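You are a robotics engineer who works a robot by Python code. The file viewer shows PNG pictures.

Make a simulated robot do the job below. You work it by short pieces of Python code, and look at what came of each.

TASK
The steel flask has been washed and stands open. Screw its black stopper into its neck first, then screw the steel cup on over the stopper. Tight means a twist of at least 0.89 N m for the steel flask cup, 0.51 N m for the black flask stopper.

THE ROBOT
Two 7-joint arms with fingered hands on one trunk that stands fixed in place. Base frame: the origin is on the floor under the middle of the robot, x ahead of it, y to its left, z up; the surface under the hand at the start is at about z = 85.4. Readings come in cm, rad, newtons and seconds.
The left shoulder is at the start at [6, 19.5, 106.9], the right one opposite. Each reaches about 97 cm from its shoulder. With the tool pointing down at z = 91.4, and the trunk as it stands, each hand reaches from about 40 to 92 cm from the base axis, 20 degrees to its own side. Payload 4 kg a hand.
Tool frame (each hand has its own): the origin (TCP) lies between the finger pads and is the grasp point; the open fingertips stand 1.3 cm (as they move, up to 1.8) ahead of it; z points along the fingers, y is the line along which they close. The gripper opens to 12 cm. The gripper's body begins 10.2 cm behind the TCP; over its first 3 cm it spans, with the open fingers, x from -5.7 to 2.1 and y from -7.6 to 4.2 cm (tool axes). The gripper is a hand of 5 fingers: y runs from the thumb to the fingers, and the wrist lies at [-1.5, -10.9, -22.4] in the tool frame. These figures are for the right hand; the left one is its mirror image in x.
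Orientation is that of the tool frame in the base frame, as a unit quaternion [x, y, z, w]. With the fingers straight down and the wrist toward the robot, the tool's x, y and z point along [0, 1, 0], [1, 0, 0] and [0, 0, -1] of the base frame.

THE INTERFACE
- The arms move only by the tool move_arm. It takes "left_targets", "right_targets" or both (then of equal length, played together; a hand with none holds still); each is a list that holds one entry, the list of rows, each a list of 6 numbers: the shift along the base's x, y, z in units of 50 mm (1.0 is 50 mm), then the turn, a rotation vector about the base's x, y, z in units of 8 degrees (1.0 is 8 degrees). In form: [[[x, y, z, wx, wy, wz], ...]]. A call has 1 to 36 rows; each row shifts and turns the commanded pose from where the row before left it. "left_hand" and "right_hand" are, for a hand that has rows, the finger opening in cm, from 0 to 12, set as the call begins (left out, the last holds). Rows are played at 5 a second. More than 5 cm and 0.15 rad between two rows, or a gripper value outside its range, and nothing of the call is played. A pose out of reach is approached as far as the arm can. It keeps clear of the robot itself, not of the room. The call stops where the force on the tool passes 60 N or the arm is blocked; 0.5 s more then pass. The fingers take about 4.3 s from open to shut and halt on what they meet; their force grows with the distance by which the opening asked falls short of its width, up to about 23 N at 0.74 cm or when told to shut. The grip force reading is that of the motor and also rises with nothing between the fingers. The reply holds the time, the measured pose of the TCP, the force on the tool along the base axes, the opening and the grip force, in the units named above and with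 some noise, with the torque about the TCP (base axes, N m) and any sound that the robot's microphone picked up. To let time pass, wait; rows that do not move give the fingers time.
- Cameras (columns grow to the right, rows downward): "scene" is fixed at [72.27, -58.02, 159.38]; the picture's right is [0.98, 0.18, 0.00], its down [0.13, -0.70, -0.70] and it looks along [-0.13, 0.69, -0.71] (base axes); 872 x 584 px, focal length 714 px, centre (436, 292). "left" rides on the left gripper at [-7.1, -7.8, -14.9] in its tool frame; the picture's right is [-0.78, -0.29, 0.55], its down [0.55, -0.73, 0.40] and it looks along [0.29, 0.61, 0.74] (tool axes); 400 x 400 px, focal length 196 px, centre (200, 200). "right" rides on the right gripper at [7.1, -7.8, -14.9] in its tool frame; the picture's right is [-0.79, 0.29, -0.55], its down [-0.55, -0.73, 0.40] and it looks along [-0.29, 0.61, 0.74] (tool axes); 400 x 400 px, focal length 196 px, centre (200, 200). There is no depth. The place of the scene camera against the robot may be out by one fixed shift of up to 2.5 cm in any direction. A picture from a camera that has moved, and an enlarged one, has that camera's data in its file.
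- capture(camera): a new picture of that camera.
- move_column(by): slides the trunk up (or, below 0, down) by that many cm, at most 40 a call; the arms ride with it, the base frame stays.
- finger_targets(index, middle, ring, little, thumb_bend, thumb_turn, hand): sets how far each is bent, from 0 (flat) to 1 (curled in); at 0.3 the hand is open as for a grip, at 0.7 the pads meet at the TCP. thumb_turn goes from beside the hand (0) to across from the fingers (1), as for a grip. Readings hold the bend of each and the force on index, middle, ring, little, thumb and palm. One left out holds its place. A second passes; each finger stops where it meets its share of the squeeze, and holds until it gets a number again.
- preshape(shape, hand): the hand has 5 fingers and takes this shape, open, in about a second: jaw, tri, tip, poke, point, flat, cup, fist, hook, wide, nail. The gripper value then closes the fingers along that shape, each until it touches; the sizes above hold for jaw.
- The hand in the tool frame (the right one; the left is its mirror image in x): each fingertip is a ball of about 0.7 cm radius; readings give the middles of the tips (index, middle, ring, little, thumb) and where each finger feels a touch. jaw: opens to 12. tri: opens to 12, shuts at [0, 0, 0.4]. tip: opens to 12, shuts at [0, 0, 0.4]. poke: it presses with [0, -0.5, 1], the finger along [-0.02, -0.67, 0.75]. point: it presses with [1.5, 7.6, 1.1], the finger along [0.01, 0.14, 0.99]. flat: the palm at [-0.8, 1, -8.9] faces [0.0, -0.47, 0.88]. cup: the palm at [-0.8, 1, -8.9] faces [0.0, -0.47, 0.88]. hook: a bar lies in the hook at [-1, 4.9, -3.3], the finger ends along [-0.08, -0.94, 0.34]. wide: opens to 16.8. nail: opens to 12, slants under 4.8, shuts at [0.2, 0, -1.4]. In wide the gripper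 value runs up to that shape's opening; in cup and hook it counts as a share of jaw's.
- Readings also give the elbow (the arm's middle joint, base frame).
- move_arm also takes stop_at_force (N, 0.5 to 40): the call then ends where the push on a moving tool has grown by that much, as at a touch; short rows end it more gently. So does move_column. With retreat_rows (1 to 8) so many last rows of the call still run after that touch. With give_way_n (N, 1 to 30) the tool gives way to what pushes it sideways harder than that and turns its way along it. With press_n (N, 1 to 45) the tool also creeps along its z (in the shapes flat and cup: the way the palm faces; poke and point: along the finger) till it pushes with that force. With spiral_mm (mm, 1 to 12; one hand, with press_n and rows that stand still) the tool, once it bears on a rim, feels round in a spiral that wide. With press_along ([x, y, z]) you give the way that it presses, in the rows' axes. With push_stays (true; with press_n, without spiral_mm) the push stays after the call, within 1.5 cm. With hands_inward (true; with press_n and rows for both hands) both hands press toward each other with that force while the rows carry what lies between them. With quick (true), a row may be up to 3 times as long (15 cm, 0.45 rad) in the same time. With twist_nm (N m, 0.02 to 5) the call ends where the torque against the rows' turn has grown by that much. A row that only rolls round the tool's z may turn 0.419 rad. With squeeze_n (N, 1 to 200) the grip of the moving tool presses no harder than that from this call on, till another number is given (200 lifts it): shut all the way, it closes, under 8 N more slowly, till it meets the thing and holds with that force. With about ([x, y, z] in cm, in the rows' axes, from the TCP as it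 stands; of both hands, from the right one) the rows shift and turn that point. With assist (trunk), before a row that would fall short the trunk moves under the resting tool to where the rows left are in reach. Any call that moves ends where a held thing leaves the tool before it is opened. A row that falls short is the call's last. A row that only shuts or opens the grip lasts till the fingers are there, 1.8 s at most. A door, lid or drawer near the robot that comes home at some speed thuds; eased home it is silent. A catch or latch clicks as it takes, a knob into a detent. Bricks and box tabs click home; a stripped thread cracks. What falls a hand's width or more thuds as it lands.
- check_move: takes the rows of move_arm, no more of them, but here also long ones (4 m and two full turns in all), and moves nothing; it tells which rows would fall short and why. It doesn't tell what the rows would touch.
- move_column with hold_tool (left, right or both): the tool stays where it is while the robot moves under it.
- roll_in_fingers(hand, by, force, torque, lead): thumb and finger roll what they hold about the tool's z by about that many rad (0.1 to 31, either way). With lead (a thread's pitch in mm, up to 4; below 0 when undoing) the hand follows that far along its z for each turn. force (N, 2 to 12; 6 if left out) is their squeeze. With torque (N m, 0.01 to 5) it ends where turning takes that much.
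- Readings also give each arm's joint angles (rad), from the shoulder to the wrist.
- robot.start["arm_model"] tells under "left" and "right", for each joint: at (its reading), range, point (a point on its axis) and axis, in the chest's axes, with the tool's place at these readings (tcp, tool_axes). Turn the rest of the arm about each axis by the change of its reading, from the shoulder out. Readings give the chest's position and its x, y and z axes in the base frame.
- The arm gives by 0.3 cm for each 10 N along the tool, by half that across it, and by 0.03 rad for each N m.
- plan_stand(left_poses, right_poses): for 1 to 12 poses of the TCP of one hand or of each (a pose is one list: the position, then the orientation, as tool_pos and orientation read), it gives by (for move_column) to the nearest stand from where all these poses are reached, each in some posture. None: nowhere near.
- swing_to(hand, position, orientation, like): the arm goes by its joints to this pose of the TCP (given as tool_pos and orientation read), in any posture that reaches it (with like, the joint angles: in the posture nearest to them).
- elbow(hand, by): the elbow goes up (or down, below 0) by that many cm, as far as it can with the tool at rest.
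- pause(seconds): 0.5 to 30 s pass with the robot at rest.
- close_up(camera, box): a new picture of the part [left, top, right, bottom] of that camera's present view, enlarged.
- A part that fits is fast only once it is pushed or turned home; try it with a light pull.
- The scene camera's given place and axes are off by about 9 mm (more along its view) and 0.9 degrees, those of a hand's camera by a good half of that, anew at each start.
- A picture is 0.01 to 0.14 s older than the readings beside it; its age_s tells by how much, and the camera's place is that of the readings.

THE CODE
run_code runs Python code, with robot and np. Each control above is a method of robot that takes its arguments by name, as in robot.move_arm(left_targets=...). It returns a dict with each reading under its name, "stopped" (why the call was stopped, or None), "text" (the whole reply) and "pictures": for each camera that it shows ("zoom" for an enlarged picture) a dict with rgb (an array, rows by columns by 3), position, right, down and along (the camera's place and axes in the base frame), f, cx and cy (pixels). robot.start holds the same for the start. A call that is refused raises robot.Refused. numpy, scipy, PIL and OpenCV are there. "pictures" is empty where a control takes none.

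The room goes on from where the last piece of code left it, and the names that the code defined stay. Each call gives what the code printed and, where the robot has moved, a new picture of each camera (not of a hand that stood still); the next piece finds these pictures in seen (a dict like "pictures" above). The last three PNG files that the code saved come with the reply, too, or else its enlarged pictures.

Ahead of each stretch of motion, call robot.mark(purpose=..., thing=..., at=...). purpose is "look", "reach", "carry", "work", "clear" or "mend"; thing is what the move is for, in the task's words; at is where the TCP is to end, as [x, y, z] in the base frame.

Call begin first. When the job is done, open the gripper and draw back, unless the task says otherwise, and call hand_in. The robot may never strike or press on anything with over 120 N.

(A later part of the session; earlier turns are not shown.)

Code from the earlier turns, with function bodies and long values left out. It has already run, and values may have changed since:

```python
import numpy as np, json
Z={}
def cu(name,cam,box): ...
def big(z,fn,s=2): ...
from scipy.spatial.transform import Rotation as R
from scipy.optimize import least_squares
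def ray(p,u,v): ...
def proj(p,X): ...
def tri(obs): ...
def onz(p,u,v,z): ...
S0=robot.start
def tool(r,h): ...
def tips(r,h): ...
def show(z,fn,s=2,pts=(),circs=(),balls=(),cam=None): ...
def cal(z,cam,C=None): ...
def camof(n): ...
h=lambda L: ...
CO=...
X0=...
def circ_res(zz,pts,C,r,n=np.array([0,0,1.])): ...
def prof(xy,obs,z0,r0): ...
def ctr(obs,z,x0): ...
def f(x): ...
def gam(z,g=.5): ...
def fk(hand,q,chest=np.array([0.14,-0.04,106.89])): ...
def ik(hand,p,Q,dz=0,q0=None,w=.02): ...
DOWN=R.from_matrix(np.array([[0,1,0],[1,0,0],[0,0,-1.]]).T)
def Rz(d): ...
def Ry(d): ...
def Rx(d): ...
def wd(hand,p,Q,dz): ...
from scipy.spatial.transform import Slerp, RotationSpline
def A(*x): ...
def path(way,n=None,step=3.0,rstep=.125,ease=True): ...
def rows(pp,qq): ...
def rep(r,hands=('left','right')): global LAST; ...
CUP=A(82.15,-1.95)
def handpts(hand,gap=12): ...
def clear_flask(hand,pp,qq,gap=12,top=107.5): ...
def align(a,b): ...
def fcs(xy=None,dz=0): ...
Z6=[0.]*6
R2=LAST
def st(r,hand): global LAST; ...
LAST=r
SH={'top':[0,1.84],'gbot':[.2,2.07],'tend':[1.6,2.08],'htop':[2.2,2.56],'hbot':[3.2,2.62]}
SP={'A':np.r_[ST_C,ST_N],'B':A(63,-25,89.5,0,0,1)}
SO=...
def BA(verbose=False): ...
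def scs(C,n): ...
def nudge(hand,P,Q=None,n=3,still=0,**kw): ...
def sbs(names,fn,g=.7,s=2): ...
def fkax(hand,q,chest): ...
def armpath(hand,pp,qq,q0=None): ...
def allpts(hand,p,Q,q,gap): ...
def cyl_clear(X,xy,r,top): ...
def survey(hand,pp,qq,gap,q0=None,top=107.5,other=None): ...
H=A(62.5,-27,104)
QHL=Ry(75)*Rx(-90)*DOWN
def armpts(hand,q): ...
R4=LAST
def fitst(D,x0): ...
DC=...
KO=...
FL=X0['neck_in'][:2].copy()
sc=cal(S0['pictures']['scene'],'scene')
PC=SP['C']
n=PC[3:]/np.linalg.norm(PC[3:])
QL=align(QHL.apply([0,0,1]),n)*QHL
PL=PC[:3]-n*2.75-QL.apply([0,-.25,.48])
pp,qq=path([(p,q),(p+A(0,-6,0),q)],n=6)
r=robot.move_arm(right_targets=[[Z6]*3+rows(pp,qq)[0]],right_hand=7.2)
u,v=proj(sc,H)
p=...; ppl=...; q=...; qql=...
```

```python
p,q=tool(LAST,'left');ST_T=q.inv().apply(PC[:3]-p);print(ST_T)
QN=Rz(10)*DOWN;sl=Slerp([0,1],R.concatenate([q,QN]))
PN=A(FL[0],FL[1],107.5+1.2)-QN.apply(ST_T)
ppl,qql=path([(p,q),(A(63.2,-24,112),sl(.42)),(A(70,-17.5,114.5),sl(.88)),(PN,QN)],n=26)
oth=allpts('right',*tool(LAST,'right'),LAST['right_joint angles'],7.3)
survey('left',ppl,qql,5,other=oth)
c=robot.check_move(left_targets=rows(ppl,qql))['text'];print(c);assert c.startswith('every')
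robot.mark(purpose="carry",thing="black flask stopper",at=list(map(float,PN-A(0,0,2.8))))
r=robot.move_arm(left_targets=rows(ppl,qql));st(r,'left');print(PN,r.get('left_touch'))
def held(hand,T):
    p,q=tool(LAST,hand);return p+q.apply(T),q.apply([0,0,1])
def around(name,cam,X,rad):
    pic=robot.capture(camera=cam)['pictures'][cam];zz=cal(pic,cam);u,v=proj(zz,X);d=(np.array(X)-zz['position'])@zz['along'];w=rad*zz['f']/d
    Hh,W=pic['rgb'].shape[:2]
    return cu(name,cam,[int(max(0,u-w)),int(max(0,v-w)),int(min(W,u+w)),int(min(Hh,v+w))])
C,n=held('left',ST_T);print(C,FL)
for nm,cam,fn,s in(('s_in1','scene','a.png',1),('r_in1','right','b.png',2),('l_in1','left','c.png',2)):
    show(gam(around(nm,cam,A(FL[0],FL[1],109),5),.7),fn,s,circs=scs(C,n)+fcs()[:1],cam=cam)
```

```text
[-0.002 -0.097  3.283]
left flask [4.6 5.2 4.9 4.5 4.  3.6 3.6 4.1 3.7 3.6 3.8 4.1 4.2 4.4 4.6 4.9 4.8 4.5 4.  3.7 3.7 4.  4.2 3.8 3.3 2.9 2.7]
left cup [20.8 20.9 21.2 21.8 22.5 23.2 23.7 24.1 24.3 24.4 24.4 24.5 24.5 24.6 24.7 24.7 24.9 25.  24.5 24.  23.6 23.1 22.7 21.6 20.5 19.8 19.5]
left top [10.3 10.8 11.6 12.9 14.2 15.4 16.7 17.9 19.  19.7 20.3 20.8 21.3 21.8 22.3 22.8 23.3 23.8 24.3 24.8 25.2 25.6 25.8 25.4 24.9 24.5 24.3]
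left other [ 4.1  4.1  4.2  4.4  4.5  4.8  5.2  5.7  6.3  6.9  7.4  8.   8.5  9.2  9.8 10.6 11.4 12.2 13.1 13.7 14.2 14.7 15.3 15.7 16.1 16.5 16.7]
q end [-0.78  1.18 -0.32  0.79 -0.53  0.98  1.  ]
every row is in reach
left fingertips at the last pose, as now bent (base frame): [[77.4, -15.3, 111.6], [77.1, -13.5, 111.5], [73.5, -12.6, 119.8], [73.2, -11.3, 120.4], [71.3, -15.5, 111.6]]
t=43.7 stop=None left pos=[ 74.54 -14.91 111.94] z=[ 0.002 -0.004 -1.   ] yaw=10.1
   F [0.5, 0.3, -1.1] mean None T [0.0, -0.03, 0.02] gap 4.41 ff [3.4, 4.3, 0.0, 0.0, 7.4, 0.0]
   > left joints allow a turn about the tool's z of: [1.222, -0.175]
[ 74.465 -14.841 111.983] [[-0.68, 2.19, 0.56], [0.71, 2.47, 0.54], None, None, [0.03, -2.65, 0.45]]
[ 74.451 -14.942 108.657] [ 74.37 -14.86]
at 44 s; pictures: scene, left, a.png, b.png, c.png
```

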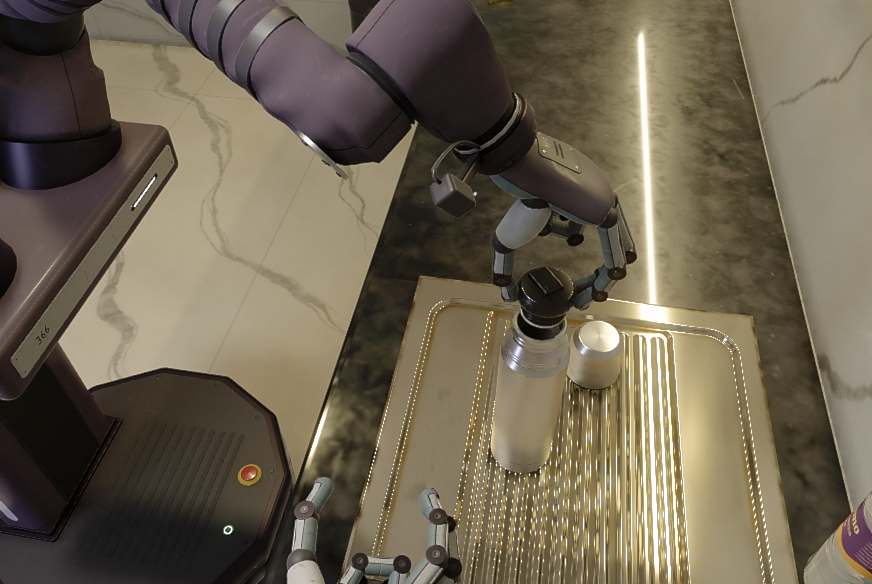

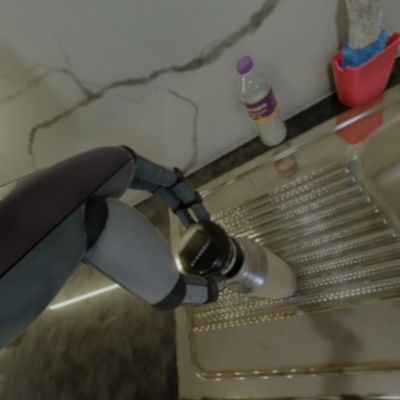

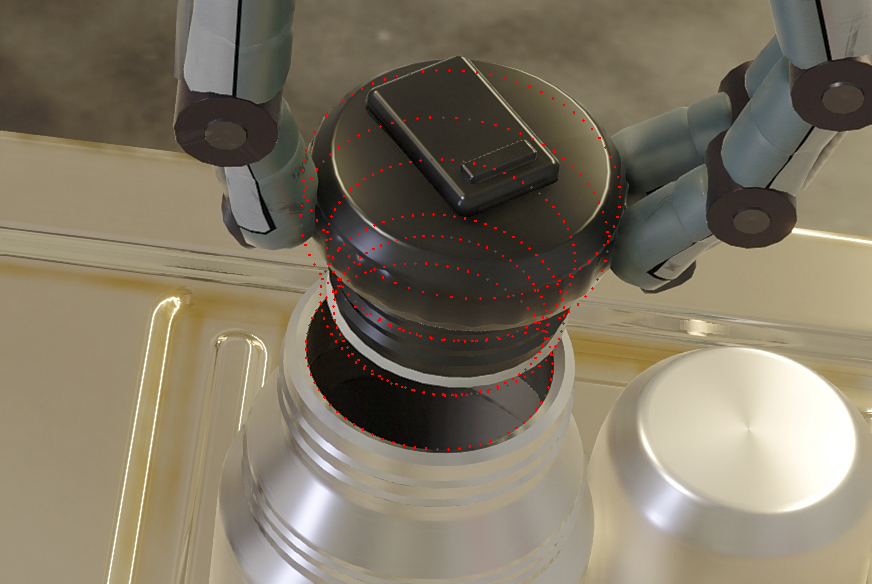

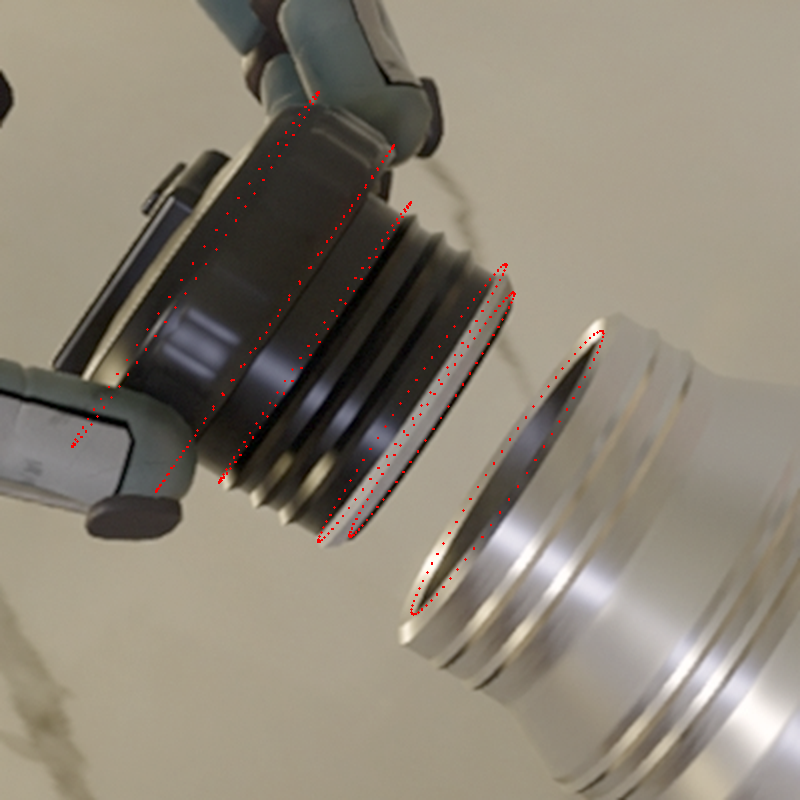

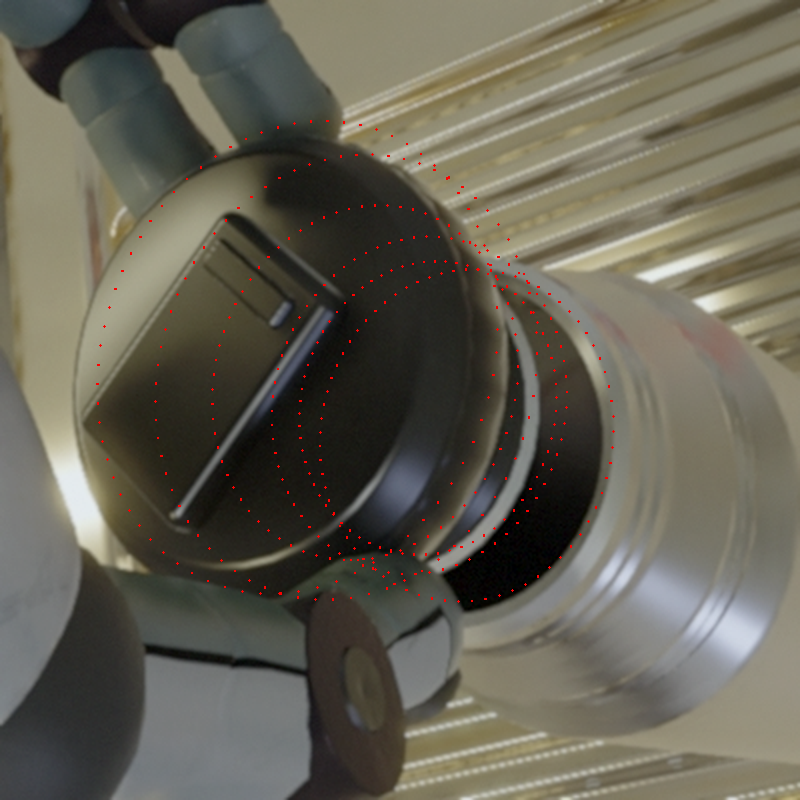

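```python
def fitrel(D,N,x0,shape=None,ref=None):
    # D: held thing's circles, N: flask circles {pic:[(z,r,pts)]}; each picture gets its own small shift
    shape=shape or SH;ref=FL if ref is None else ref;pics=list(N)
    def f(x):
        n=x[3:6]/np.linalg.norm(x[3:6]);r=[[np.linalg.norm(x[3:6])-1]];cc={}
        for i,nm in enumerate(pics):
            z=cal(Z[nm],camof(nm));z['position']=z['position']+x[6+3*i:9+3*i];cc[nm]=z;r.append(.15*x[6+3*i:9+3*i])
            for zz,rr,pts in N[nm]:r.append(circ_res(z,pts,A(ref[0],ref[1],zz),rr))
        for k,L in D.items():
            for nm,pts in L:r.append(circ_res(cc[nm],pts,x[:3]-n*shape[k][0],shape[k][1],n))
        return np.concatenate(r)
    s=least_squares(f,np.r_[x0,np.zeros(3*len(pics))]);print('fit',s.x[:6],'offset',s.x[:2]-ref,'shifts',s.x[6:],'maxres',np.abs(s.fun).max().round(2));return s.x[:6]
def circ_res(zz,pts,C,r,n=np.array([0,0,1.])):
    # distance from the ray to the circle, signed
    a=np.cross(n,[0.3,0.9,0.1]);a/=np.linalg.norm(a);b=np.cross(n,a);out=[]
    t=np.linspace(0,2*np.pi,180,endpoint=False);E=np.outer(np.cos(t),a)+np.outer(np.sin(t),b);X=C+r*E
    for u,v in pts:
        o,d=ray(zz,u,v);W=X-o;W=W-np.outer(W@d,d);i=np.argmin((W**2).sum(1))
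        m=np.cross(d,np.cross(n,E[i]));m/=np.linalg.norm(m);out.append(W[i]@m)
    return np.array(out)
D={'gbot':[('s_in1',[(335,295),(365,345),(420,372),(470,377),(520,362),(552,333)]),('r_in1',h([(506,270),(320,541),(425,418)])),('l_in1',h([(524,400),(500,480),(445,548),(512,335)]))],
   'htop':[('s_in1',[(345,282),(400,320),(470,331),(545,320),(598,280)]),('r_in1',h([(394,150),(300,297)])),('l_in1',h([(505,360),(490,450),(440,525)]))],
   'hbot':[('s_in1',[(310,165),(350,93),(420,62),(520,68),(590,110),(626,180)]),('l_in1',h([(74,390),(110,255),(200,165),(300,138),(120,550)]))]}
N={'s_in1':[(107.49,2.14,[(306,345),(335,408),(400,447),(450,451),(520,425),(553,368)])],
   'r_in1':[(107.49,2.14,h([(603,331),(413,613),(520,480),(497,456)]))],
   'l_in1':[(107.49,2.14,h([(602,440),(575,340),(520,290),(570,535),(475,608)]))]}
PD=fitrel(D,N,np.r_[C,n])
for nm,cam,fn,s in(('s_in1','scene','a.png',1),('r_in1','right','b.png',2)):
    show(gam(Z[nm],.7),fn,s,circs=scs(PD[:3],PD[3:])+fcs()[:1],cam=cam)
```

```text
fit [ 74.585 -14.429 108.649   0.012   0.058  -0.998] offset [0.215 0.431] shifts [-0.009 -0.325  0.393  0.077  0.241 -0.034 -0.041 -0.259  0.331] maxres 0.12
at 44 s; pictures: a.png, b.png
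```

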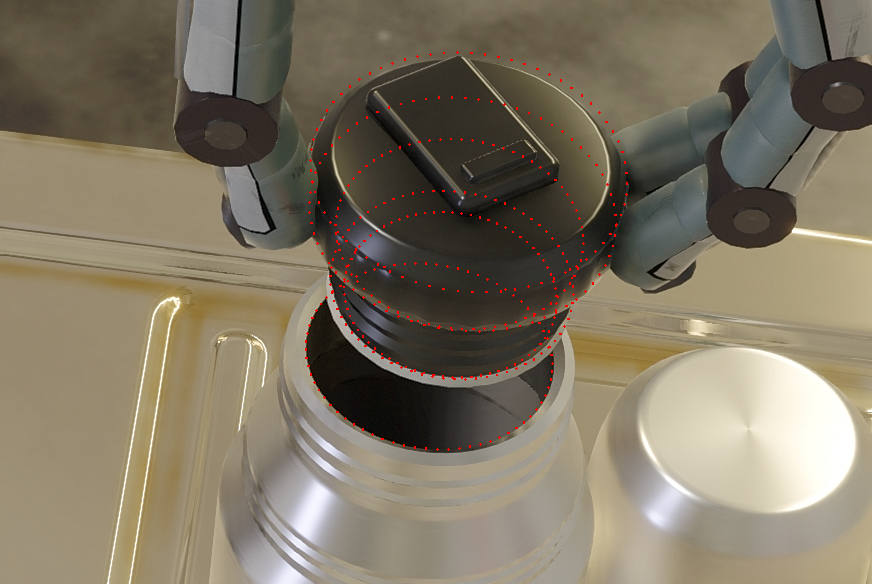

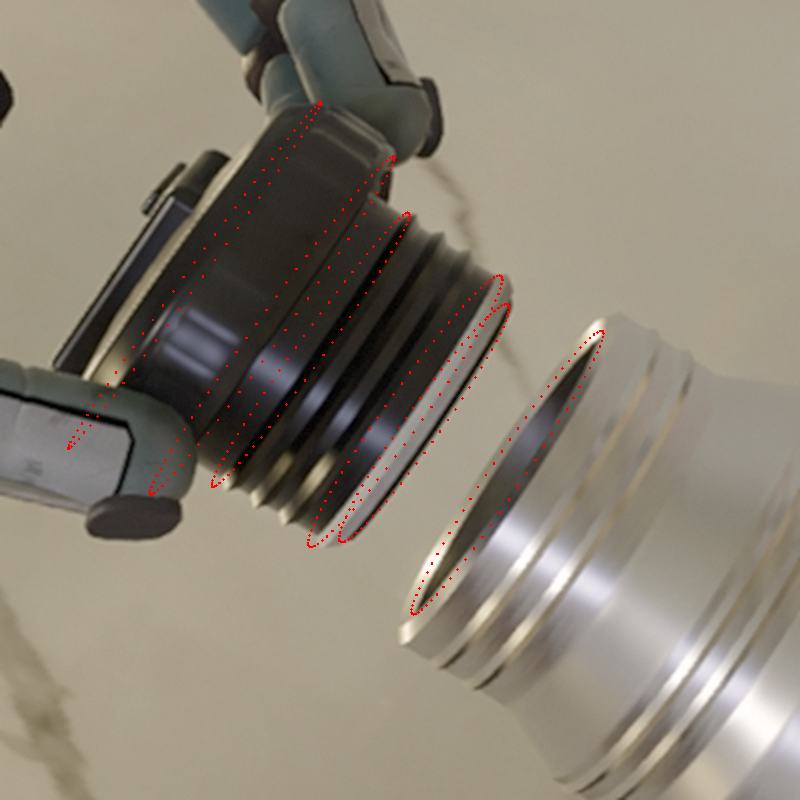

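```python
rw=[[-.009,-.01,-.08,0,0,0],[-.009,-.01,-.07,0,0,0]]+[[0,0,-.03,0,0,0]]*17
r=robot.move_arm(left_targets=[rw],stop_at_force=2.5);st(r,'left')
C,n=held('left',ST_T);print(C,FL)
for nm,cam,fn,s in(('s_in2','scene','a.png',1),('r_in2','right','b.png',2)):
    show(gam(around(nm,cam,A(FL[0],FL[1],108),5),.7),fn,s,circs=scs(C,n)[3:]+fcs()[1:6:4],cam=cam)
```

```text
t=48.0 stop=stopped in row 19 (left hand): the force on the tool changed by as much as was asked; the commanded pose now lies on the row's line, as far along as the tool got left pos=[ 74.61 -14.93 109.13] z=[ 0.002 -0.004 -1.   ] yaw=10.1
   F [0.1, -0.4, 0.8] mean None T [-0.02, -0.03, -0.05] gap 4.4 ff [3.9, 3.7, 0.0, 0.0, 7.5, 0.0]
   > left joints allow a turn about the tool's z of: [1.396, -0.349]
   > stopped in row 19 (left hand): the force on the tool changed by as much as was asked; the commanded pose now lies on the row's line, as far along as the tool got
[ 74.521 -14.962 105.847] [ 74.37 -14.86]
at 48 s; pictures: scene, left, a.png, b.png
```

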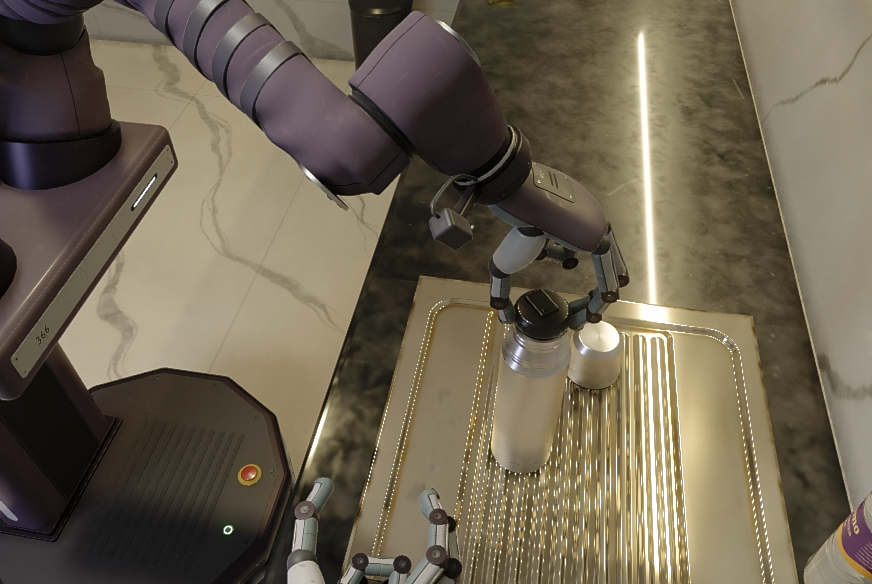

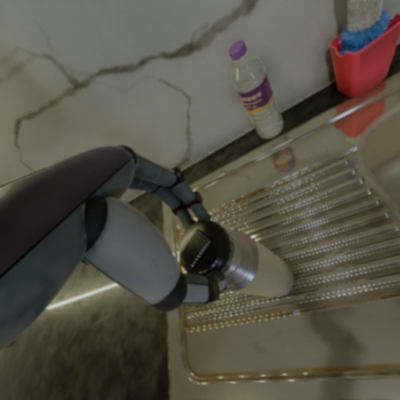

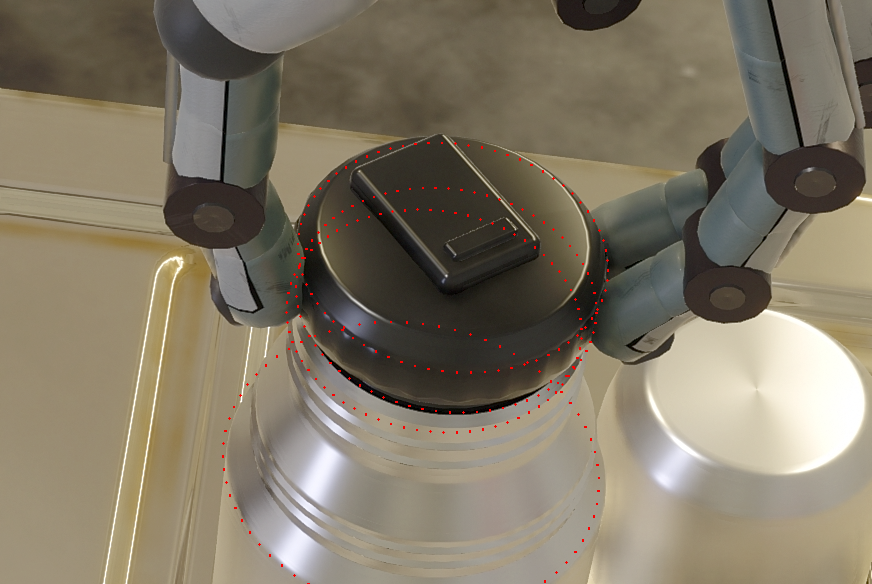

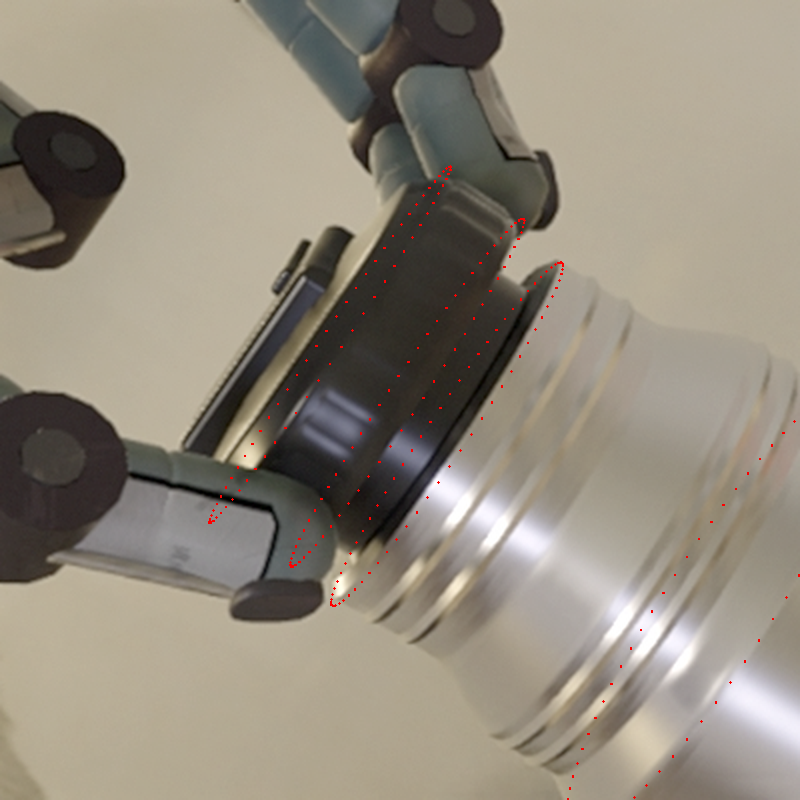

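```python
def flask_grip(az,z=97,depth=-3.2):
    Q=Rz(az+90)*Rx(-90)*DOWN;return A(FL[0],FL[1],z)-Q.apply([0,-.2,depth]),Q
for az in(-20,-30,-40):
    PF,QF=flask_grip(az)
    ql,e=ik('left',PF,QF,9.3,LAST['left_joint angles']);XL=allpts('left',PF,QF,ql,5)
    out=[]
    for yaw in(-30,-15,0,15,30):
        Q=Rz(yaw)*DOWN;P=A(CUP[0],CUP[1],89.5);qr,e2=ik('right',P,Q,9.3,R2['right_joint angles']);X=allpts('right',P,Q,qr,9)
        out.append((yaw,round(e2,2),round(cyl_clear(X,FL,3.42,109.5),1),round((np.linalg.norm(X[:,None,:3]-XL[None,:,:3],axis=2)-X[:,None,3]-XL[None,:,3]).min(),1)))
    print(az,ql.round(2),round(e,2),'top',round((XL[:,2]-XL[:,3]).min()-85.9,1),[tuple(map(float,o)) for o in out])
PF,QF=flask_grip(-30);PP,_=flask_grip(-30,depth=7.5)
p,q=tool(LAST,'left');sl=Slerp([0,1],R.concatenate([q,QF]))
ppl,qql=path([(p,q),(p+A(-.3,.2,3.8),q),(A(67,-9,112.5),sl(.35)),(PP+A(-.5,.5,6),sl(.8)),(PP,QF)],n=22)
survey('left',ppl,qql,12,top=109.8)
pp2,qq2=path([(PP,QF),(PF,QF)],n=8)
print(robot.check_move(left_targets=[rows(ppl,qql)[0]+rows(pp2,qq2)[0]])['text'])
for yaw in (75,65):
    QS=Rz(yaw)*DOWN;p,q=tool(LAST,'right');sl=Slerp([0,1],R.concatenate([q,QS]))
    ppr,qqr=path([(p,q),(A(66,-27,113),sl(.55)),(A(FL[0],FL[1],112.5),QS)],n=18)
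    survey('right',ppr,qqr,7.3,top=109.8);print(wd('right',ppr[-1],QS,9.3))
```

```text
-20 [-0.95  1.69 -0.69  0.95  1.6  -0.95  0.85] 0.0 top 4.9 [(-30.0, 0.0, 5.8, -2.8), (-15.0, 0.0, 5.2, -1.8), (0.0, 0.0, 3.8, -0.6), (15.0, 0.0, 1.0, -0.1), (30.0, 0.0, -1.3, -1.7)]
-30 [-0.85  1.56 -0.45  1.11  1.11 -1.    1.05] 0.0 top 5.0 [(-30.0, 0.0, 5.8, -6.0), (-15.0, 0.0, 5.2, -5.0), (0.0, 0.0, 3.8, -3.2), (15.0, 0.0, 1.0, -2.2), (30.0, 0.0, -1.3, -3.1)]
-40 [-0.78  1.5  -0.37  1.24  0.78 -1.01  1.22] 0.0 top 5.0 [(-30.0, 0.0, 5.8, -6.8), (-15.0, 0.0, 5.2, -5.9), (0.0, 0.0, 3.8, -3.7), (15.0, 0.0, 1.0, -2.1), (30.0, 0.0, -1.3, -2.3)]
left flask [2.  2.1 2.7 3.  2.6 2.4 2.7 3.4 4.3 4.8 4.9 4.8 4.5 4.4 4.5 4.6 4.7 4.8 4.9 5.  5.1 5.2 5.1]
left cup [16.2 17.2 19.1 19.8 19.6 19.4 19.3 19.3 19.4 19.2 18.7 17.8 16.7 15.3 13.9 12.4 11.   9.7  8.6  7.5  6.8  6.5  6.4]
left top [21.4 22.5 24.5 25.2 25.  24.9 24.6 24.4 24.1 23.8 23.2 22.2 20.9 19.4 17.7 15.9 14.2 12.4  9.9  8.4  7.   5.9  5.2]
q end [-1.45  1.95 -1.09  1.55  1.63 -0.52  1.55]
every row is in reach
left fingertips at the last pose, as now bent (base frame): [[78.8, -14.3, 97.9], [78.9, -14.2, 96.1], [70.0, -13.0, 94.6], [69.4, -12.8, 93.2], [75.7, -19.4, 97.1]]
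right flask [14.5 14.3 13.9 13.2 12.4 11.4 10.5  9.5  8.4  7.3  6.   4.5  2.9  1.5  1.   1.   1.1  1.   1.1]
right cup [30.5 30.6 30.7 30.9 30.9 30.8 30.6 30.2 29.7 29.  28.2 27.1 25.9 24.5 23.2 21.9 20.9 20.4 20.1]
right top [11.7 12.7 14.7 16.5 18.2 19.8 21.1 22.3 23.2 23.8 24.1 24.4 24.6 24.7 24.9 24.9 24.9 24.8 24.8]
q end [ 0.19  0.99  0.85  0.75 -0.47  1.35 -1.02]
69.84074727476519
right flask [14.5 14.3 14.  13.3 12.4 11.5 10.6  9.6  8.6  7.5  6.3  4.8  3.2  1.7  1.1  1.   1.   1.   1.1]
right cup [30.5 30.6 30.8 31.  31.  31.  30.8 30.4 30.  29.3 28.5 27.4 26.2 24.8 23.5 22.2 21.2 20.6 20.3]
right top [11.7 12.8 14.6 16.4 18.1 19.6 21.  22.1 23.  23.6 23.9 24.2 24.4 24.6 24.7 24.8 24.8 24.8 24.8]
q end [ 0.24  0.9   0.79  0.93 -0.45  1.17 -0.84]
68.0082108989632
at 48 s; pictures: scene
```

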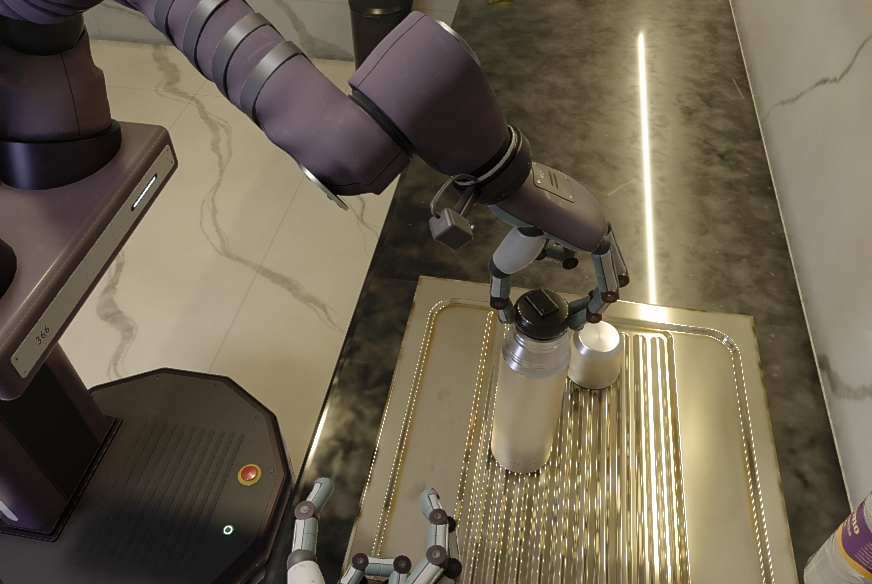

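```python
print(LAST['left_joint angles'],LAST['left_elbow'],LAST['right_joint angles'],LAST['right_elbow'])
def pairs(X,XL,k=4):
    Dm=np.linalg.norm(X[:,None,:3]-XL[None,:,:3],axis=2)-X[:,None,3]-XL[None,:,3]
    idx=np.dstack(np.unravel_index(np.argsort(Dm.ravel()),Dm.shape))[0][:k]
    for i,j in idx:print('   ',Dm[i,j].round(1),i,X[i].round(1),j,XL[j].round(1))
    print('    hand-hand',Dm[:27,:27].min().round(1),'Rarm-Lhand',Dm[27:,:27].min().round(1),'Rhand-Larm',Dm[:27,27:].min().round(1),'arm-arm',Dm[27:,27:].min().round(1))
for az in(-30,-45):
    PF,QF=flask_grip(az)
    ql,e=ik('left',PF,QF,9.3,LAST['left_joint angles']);XL=allpts('left',PF,QF,ql,5)
    for yaw in(0,):
        Q=Rz(yaw)*DOWN;P=A(CUP[0],CUP[1],89.5);qr,e2=ik('right',P,Q,9.3,R2['right_joint angles']);X=allpts('right',P,Q,qr,9)
        print(az,yaw,'elbows',X[-1],XL[-1]);pairs(X,XL)
```

```text
[-0.799, 1.175, -0.358, 0.894, -0.52, 0.895, 1.047] [30.75, 1.03, 134.06] [1.178, 1.061, 0.953, 1.272, 0.585, 1.044, -0.457] [21.18, -51.11, 120.84]
-30 0 elbows [ 38.849 -10.879 126.856   7.   ] [ 30.79   -5.642 122.022   7.   ]
    -3.2 39 [ 38.8 -10.9 126.9   7. ] 39 [ 30.8  -5.6 122.    7. ]
    -1.8 39 [ 38.8 -10.9 126.9   7. ] 38 [ 39.2 -11.9 116.3   5.5]
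    1.5 39 [ 38.8 -10.9 126.9   7. ] 37 [ 41.1 -12.3 113.3   5.3]
    1.7 23 [ 79.2  -5.6 100.5   2.3] 2 [76.3 -8.9 98.3  1. ]
    hand-hand 1.7 Rarm-Lhand 4.8 Rhand-Larm 14.1 arm-arm -3.2
-45 0 elbows [ 38.849 -10.879 126.856   7.   ] [ 33.793  -1.474 124.4     7.   ]
    -3.0 39 [ 38.8 -10.9 126.9   7. ] 39 [ 33.8  -1.5 124.4   7. ]
    -1.9 39 [ 38.8 -10.9 126.9   7. ] 38 [ 41.5  -7.1 117.3   5.5]
    -1.1 38 [ 49.5  -7.1 123.1   5.5] 38 [ 41.5  -7.1 117.3   5.5]
    0.2 38 [ 49.5  -7.1 123.1   5.5] 37 [ 43.2  -7.4 114.2   5.3]
    hand-hand 1.6 Rarm-Lhand 4.8 Rhand-Larm 11.9 arm-arm -3.0
at 48 s; pictures: none, as the robot has not moved
```

```python
PF,QF=flask_grip(-35,z=96.3);PP,_=flask_grip(-35,z=96.3,depth=7.5)
p,q=tool(LAST,'left');sl=Slerp([0,1],R.concatenate([q,QF]))
ppl,qql=path([(p,q),(p+A(-.3,.2,4.2),q),(A(67,-9,113),sl(.35)),(PP+A(-.5,.5,6),sl(.8)),(PP,QF)],n=22)
survey('left',ppl,qql,12,top=109.8)
robot.mark(purpose="reach",thing="steel flask",at=list(map(float,PF)))
r=robot.move_arm(left_targets=[[Z6]*3+rows(ppl,qql)[0]],left_hand=12);st(r,'left');print(PP,r['left_joint angles'],r['left_elbow'])
for nm,cam,fn,s in(('s_in3','scene','a.png',1),('r_in3','right','b.png',2)):
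    show(gam(around(nm,cam,A(FL[0],FL[1],108),5),.7),fn,s,circs=fcs()[1:6:4],cam=cam)
```

```text
left flask [2.  2.1 2.7 3.2 3.  2.7 2.9 3.5 4.3 4.9 5.  4.7 4.4 4.3 4.5 4.6 4.7 4.8 5.  5.1 5.1 5.2 5.1]
left cup [16.2 17.2 19.2 20.2 20.  19.8 19.6 19.6 19.7 19.6 19.  18.1 16.7 15.1 13.4 11.7 10.1  8.7  7.4  6.4  5.8  5.6  5.5]
left top [21.4 22.5 24.5 25.6 25.4 25.2 25.  24.8 24.5 24.2 23.6 22.6 21.1 19.4 17.5 15.5 13.6 11.8 10.   7.4  5.3  4.   3.4]
q end [-1.31  1.8  -0.91  1.59  1.22 -0.76  1.73]
t=55.7 stop=None left pos=[ 68.11 -10.5   96.29] z=[ 0.818 -0.576  0.   ] yaw=54.8
   F [0.6, -0.7, -0.7] mean None T [-0.01, 0.01, -0.01] gap 11.22 ff [0.0, 0.1, 0.1, 0.0, 0.0, 0.0]
   > left joints allow a turn about the tool's z of: [4.189, -5.585]
[ 68.341 -10.394  96.3  ] [-1.203, 1.648, -0.752, 1.623, 1.101, -0.929, 1.648] [20.85, -12.06, 121.94]
at 57 s; pictures: scene, left, a.png, b.png
```

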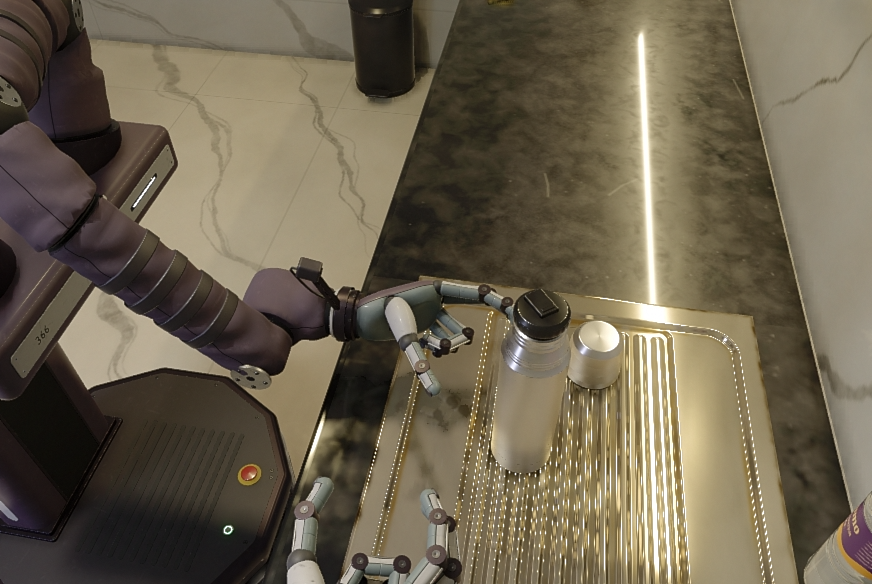

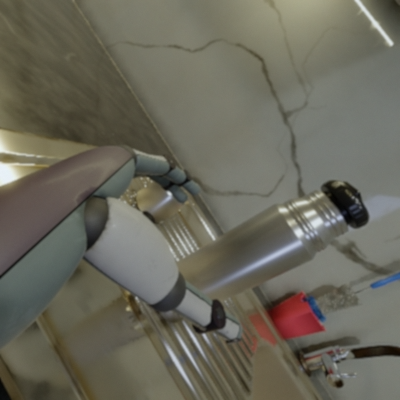

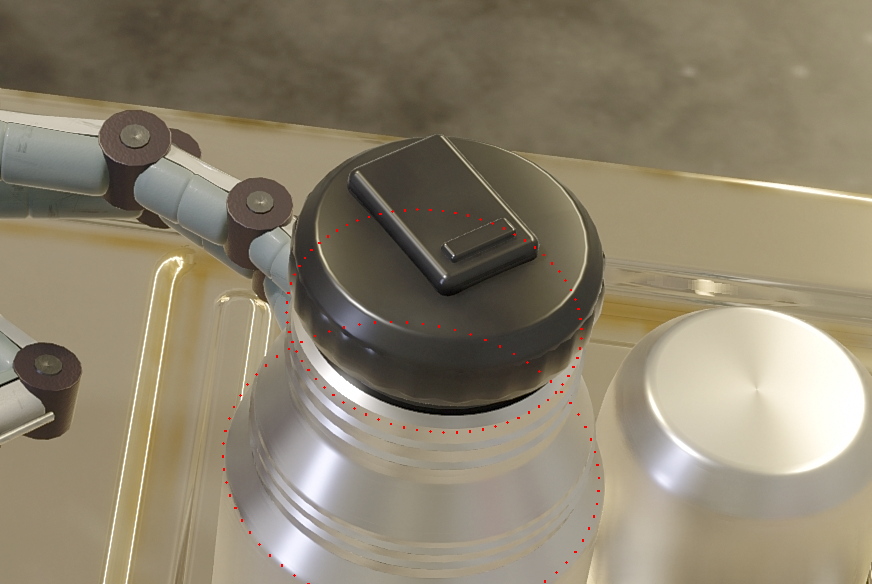

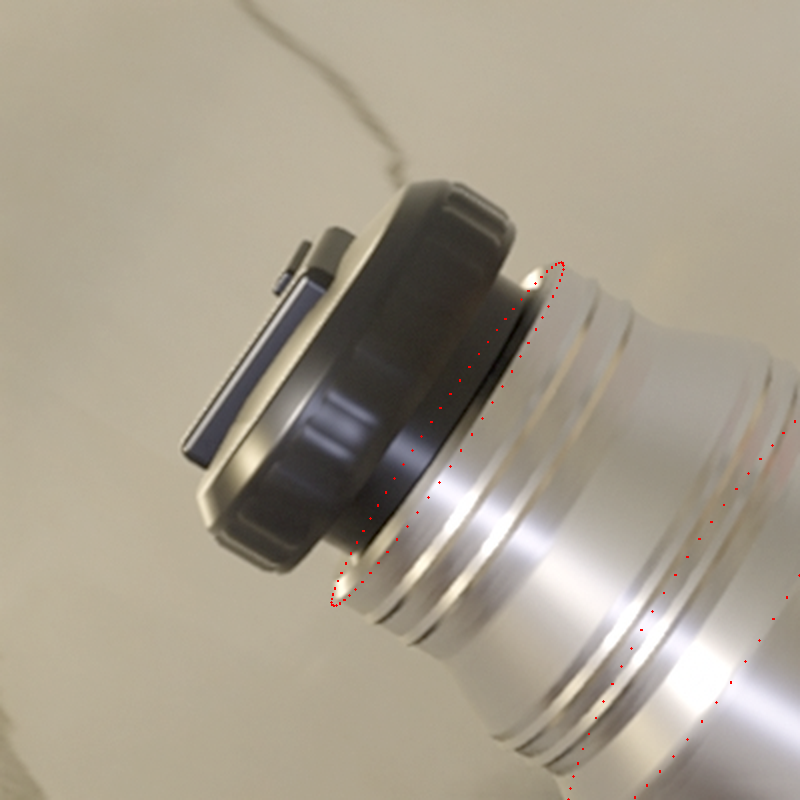

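```python
r=robot.preshape(shape="jaw",hand="left");st(r,'left')
r=robot.elbow(hand="left",by=10);st(r,'left');print(r['left_joint angles'],r['left_elbow'],r['left_fingertips'])
ppl,qql=path([tool(LAST,'left'),(PF,QF)],n=18)
QS=Rz(70)*DOWN;p,q=tool(LAST,'right');sl=Slerp([0,1],R.concatenate([q,QS]))
ppr,qqr=path([(p,q),(A(66,-27,113.5),sl(.55)),(A(72.5,-17.5,114.5),sl(.93)),(A(FL[0],FL[1],112.5)-QS.apply([0,-.25,0]),QS)],n=18)
qs=survey('left',ppl,qql,12,top=109.8)
survey('right',ppr,qqr,7.3,top=109.8,other=allpts('left',PF,QF,qs[-1],12))
print(np.abs(np.array(rows(ppr,qqr))).max(1))
print(robot.check_move(right_targets=rows(ppr,qqr),left_targets=rows(ppl,qql))['text'])
```

```text
t=59.8 stop=None left pos=[ 68.13 -10.49  96.28] z=[ 0.818 -0.575  0.   ] yaw=54.9
   F [0.4, 0.4, 0.0] mean None T [0.0, 0.0, 0.03] gap 11.21 ff [0.0, 0.0, 0.0, 0.0, 0.0, 0.0]
t=61.4 stop=None left pos=[ 68.18 -10.54  96.54] z=[ 0.819 -0.573  0.001] yaw=55.0
   F [0.1, -0.1, -1.0] mean None T [0.0, 0.02, 0.04] gap 11.17 ff [0.0, 0.1, 0.1, 0.0, 0.0, 0.0]
   > left hand out of reach, approached as far as the arm can: row 1
[-0.775, 1.346, -0.244, 1.663, 0.759, -1.321, 1.299] [31.86, -1.65, 128.29] [[-0.61, 6.7, 0.57], [1.12, 6.69, 0.35], [2.7, 6.92, 0.04], [4.36, 6.67, -1.81], [-0.02, -6.68, 0.07]]
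left flask [5.1 4.9 4.6 4.2 3.8 3.4 3.1 2.8 2.5 2.4 2.2 2.2 1.9 1.6 1.5 1.4 1.4 1.4 1.3]
left cup [5.7 5.6 5.3 5.  4.7 4.4 4.2 3.8 3.5 3.2 3.  2.9 2.8 2.8 2.8 2.9 2.8 2.8 2.8]
left top [4.6 4.6 4.5 4.5 4.5 4.5 4.5 4.4 4.4 4.4 4.4 4.4 4.3 4.3 4.3 4.3 4.3 4.3 4.2]
q end [-0.69  1.49 -0.21  1.19  0.8  -1.1   1.05]
right flask [14.5 14.3 13.9 13.2 12.3 11.3 10.4  9.5  8.4  7.4  6.2  4.8  3.5  2.6  2.5  2.7  2.3  1.5  1.3]
right cup [30.5 30.6 30.8 30.9 30.9 30.8 30.6 30.3 29.9 29.3 28.6 27.7 26.6 25.5 24.4 23.4 22.1 20.8 20.1]
right top [11.7 12.8 14.7 16.5 18.2 19.7 21.2 22.4 23.4 24.2 24.8 25.3 25.7 26.1 26.4 26.6 26.2 25.3 24.8]
right other [10.3 10.5 10.8 11.2 11.6 12.1 12.5 12.9 13.2 12.9 12.5 12.1 12.  12.1 12.1 12.3 12.3 12.1 12. ]
q end [ 0.21  0.95  0.82  0.84 -0.46  1.26 -0.92]
[[0.263 0.381 0.314 0.631 0.446 0.443]]
every row is in reach
left fingertips at the last pose, as now bent (base frame): [[81.3, -11.2, 96.6], [81.3, -11.2, 94.9], [81.0, -10.9, 93.3], [79.5, -9.8, 91.7], [73.3, -22.0, 96.0]]
right fingertips at the last pose, as now bent (base frame): [[75.2, -10.4, 112.0], [76.8, -10.9, 112.0], [76.3, -16.5, 119.1], [77.6, -17.0, 119.8], [72.9, -18.8, 112.1]]
at 63 s; pictures: scene
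```

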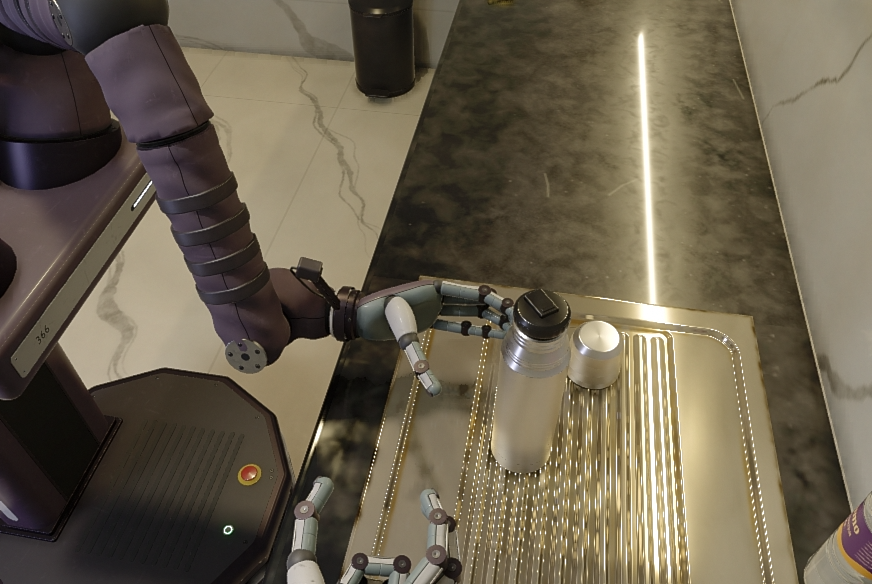

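```python
z=cu('s_lh2','scene',[345,260,555,400]);p,q=tool(LAST,'left')
show(z,'a.png',2,circs=[(p+q.apply([0,-.2,-3.2]),3.42)],pts=[p+q.apply([0,y,zz]) for y in(-6,-3,0,3,6) for zz in(0,-3,-6,-9,-12)],cam='scene')
```

```text
at 65 s; pictures: a.png
```

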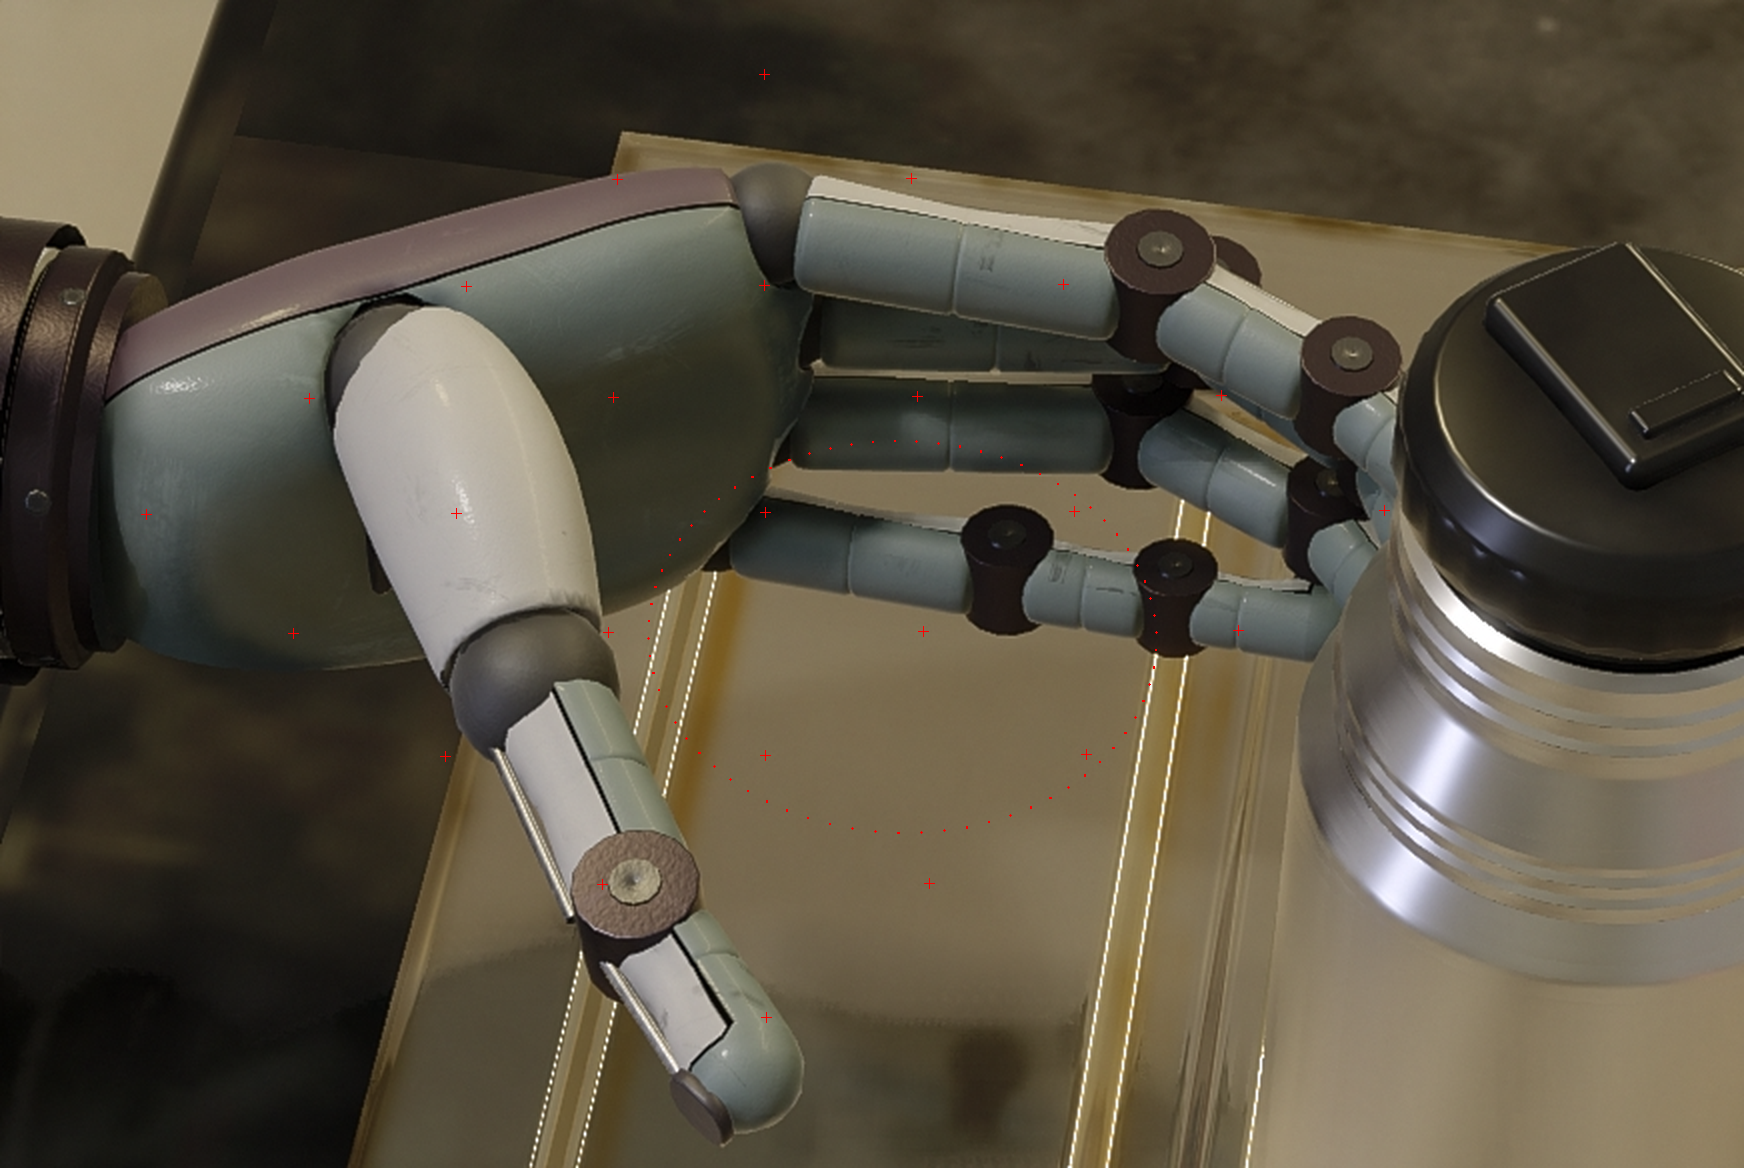

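```python
PF,QF=flask_grip(-35,z=96.3,depth=-3.0)
ppl,qql=path([tool(LAST,'left'),(PF,QF)],n=18)
robot.mark(purpose="reach",thing="steel flask",at=list(map(float,PF)))
r=robot.move_arm(right_targets=rows(ppr,qqr),left_targets=rows(ppl,qql),left_hand=10.5);st(r,'right');st(r,'left')
p,q=tool(LAST,'left');print('flask in left tool',q.inv().apply(A(FL[0],FL[1],p[2])-p),r['left_fingertips'],r['left_elbow'],r['right_elbow'])
```

```text
t=69.2 stop=None right pos=[ 74.61 -14.63 112.28] z=[-0.002  0.    -1.   ] yaw=70.0
   F [-0.2, 0.6, 0.3] mean None T [-0.01, 0.0, -0.03] gap 7.32 ff [0.1, 0.0, 0.0, 0.0, 0.1, 0.0]
   > left joints allow a turn about the tool's z of: [5.061, -4.712]
   > right joints allow a turn about the tool's z of: [2.618, -0.175]
t=69.2 stop=None left pos=[ 76.86 -16.32  95.93] z=[ 0.819 -0.573 -0.002] yaw=55.0
   F [0.4, 0.2, 0.1] mean None T [0.03, 0.0, 0.02] gap 10.31 ff [0.0, 0.0, 0.0, 0.0, 0.1, 0.0]
   > left joints allow a turn about the tool's z of: [5.061, -4.712]
   > right joints allow a turn about the tool's z of: [2.618, -0.175]
flask in left tool [ 0.005 -0.231 -2.878] [[-0.66, 6.06, 0.54], [1.08, 5.89, 0.32], [2.73, 6.07, 0.0], [4.28, 6.28, -1.51], [-0.03, -6.0, 0.3]] [34.08, -1.37, 123.47] [35.85, -29.56, 132.46]
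at 69 s; pictures: scene, right, left
```

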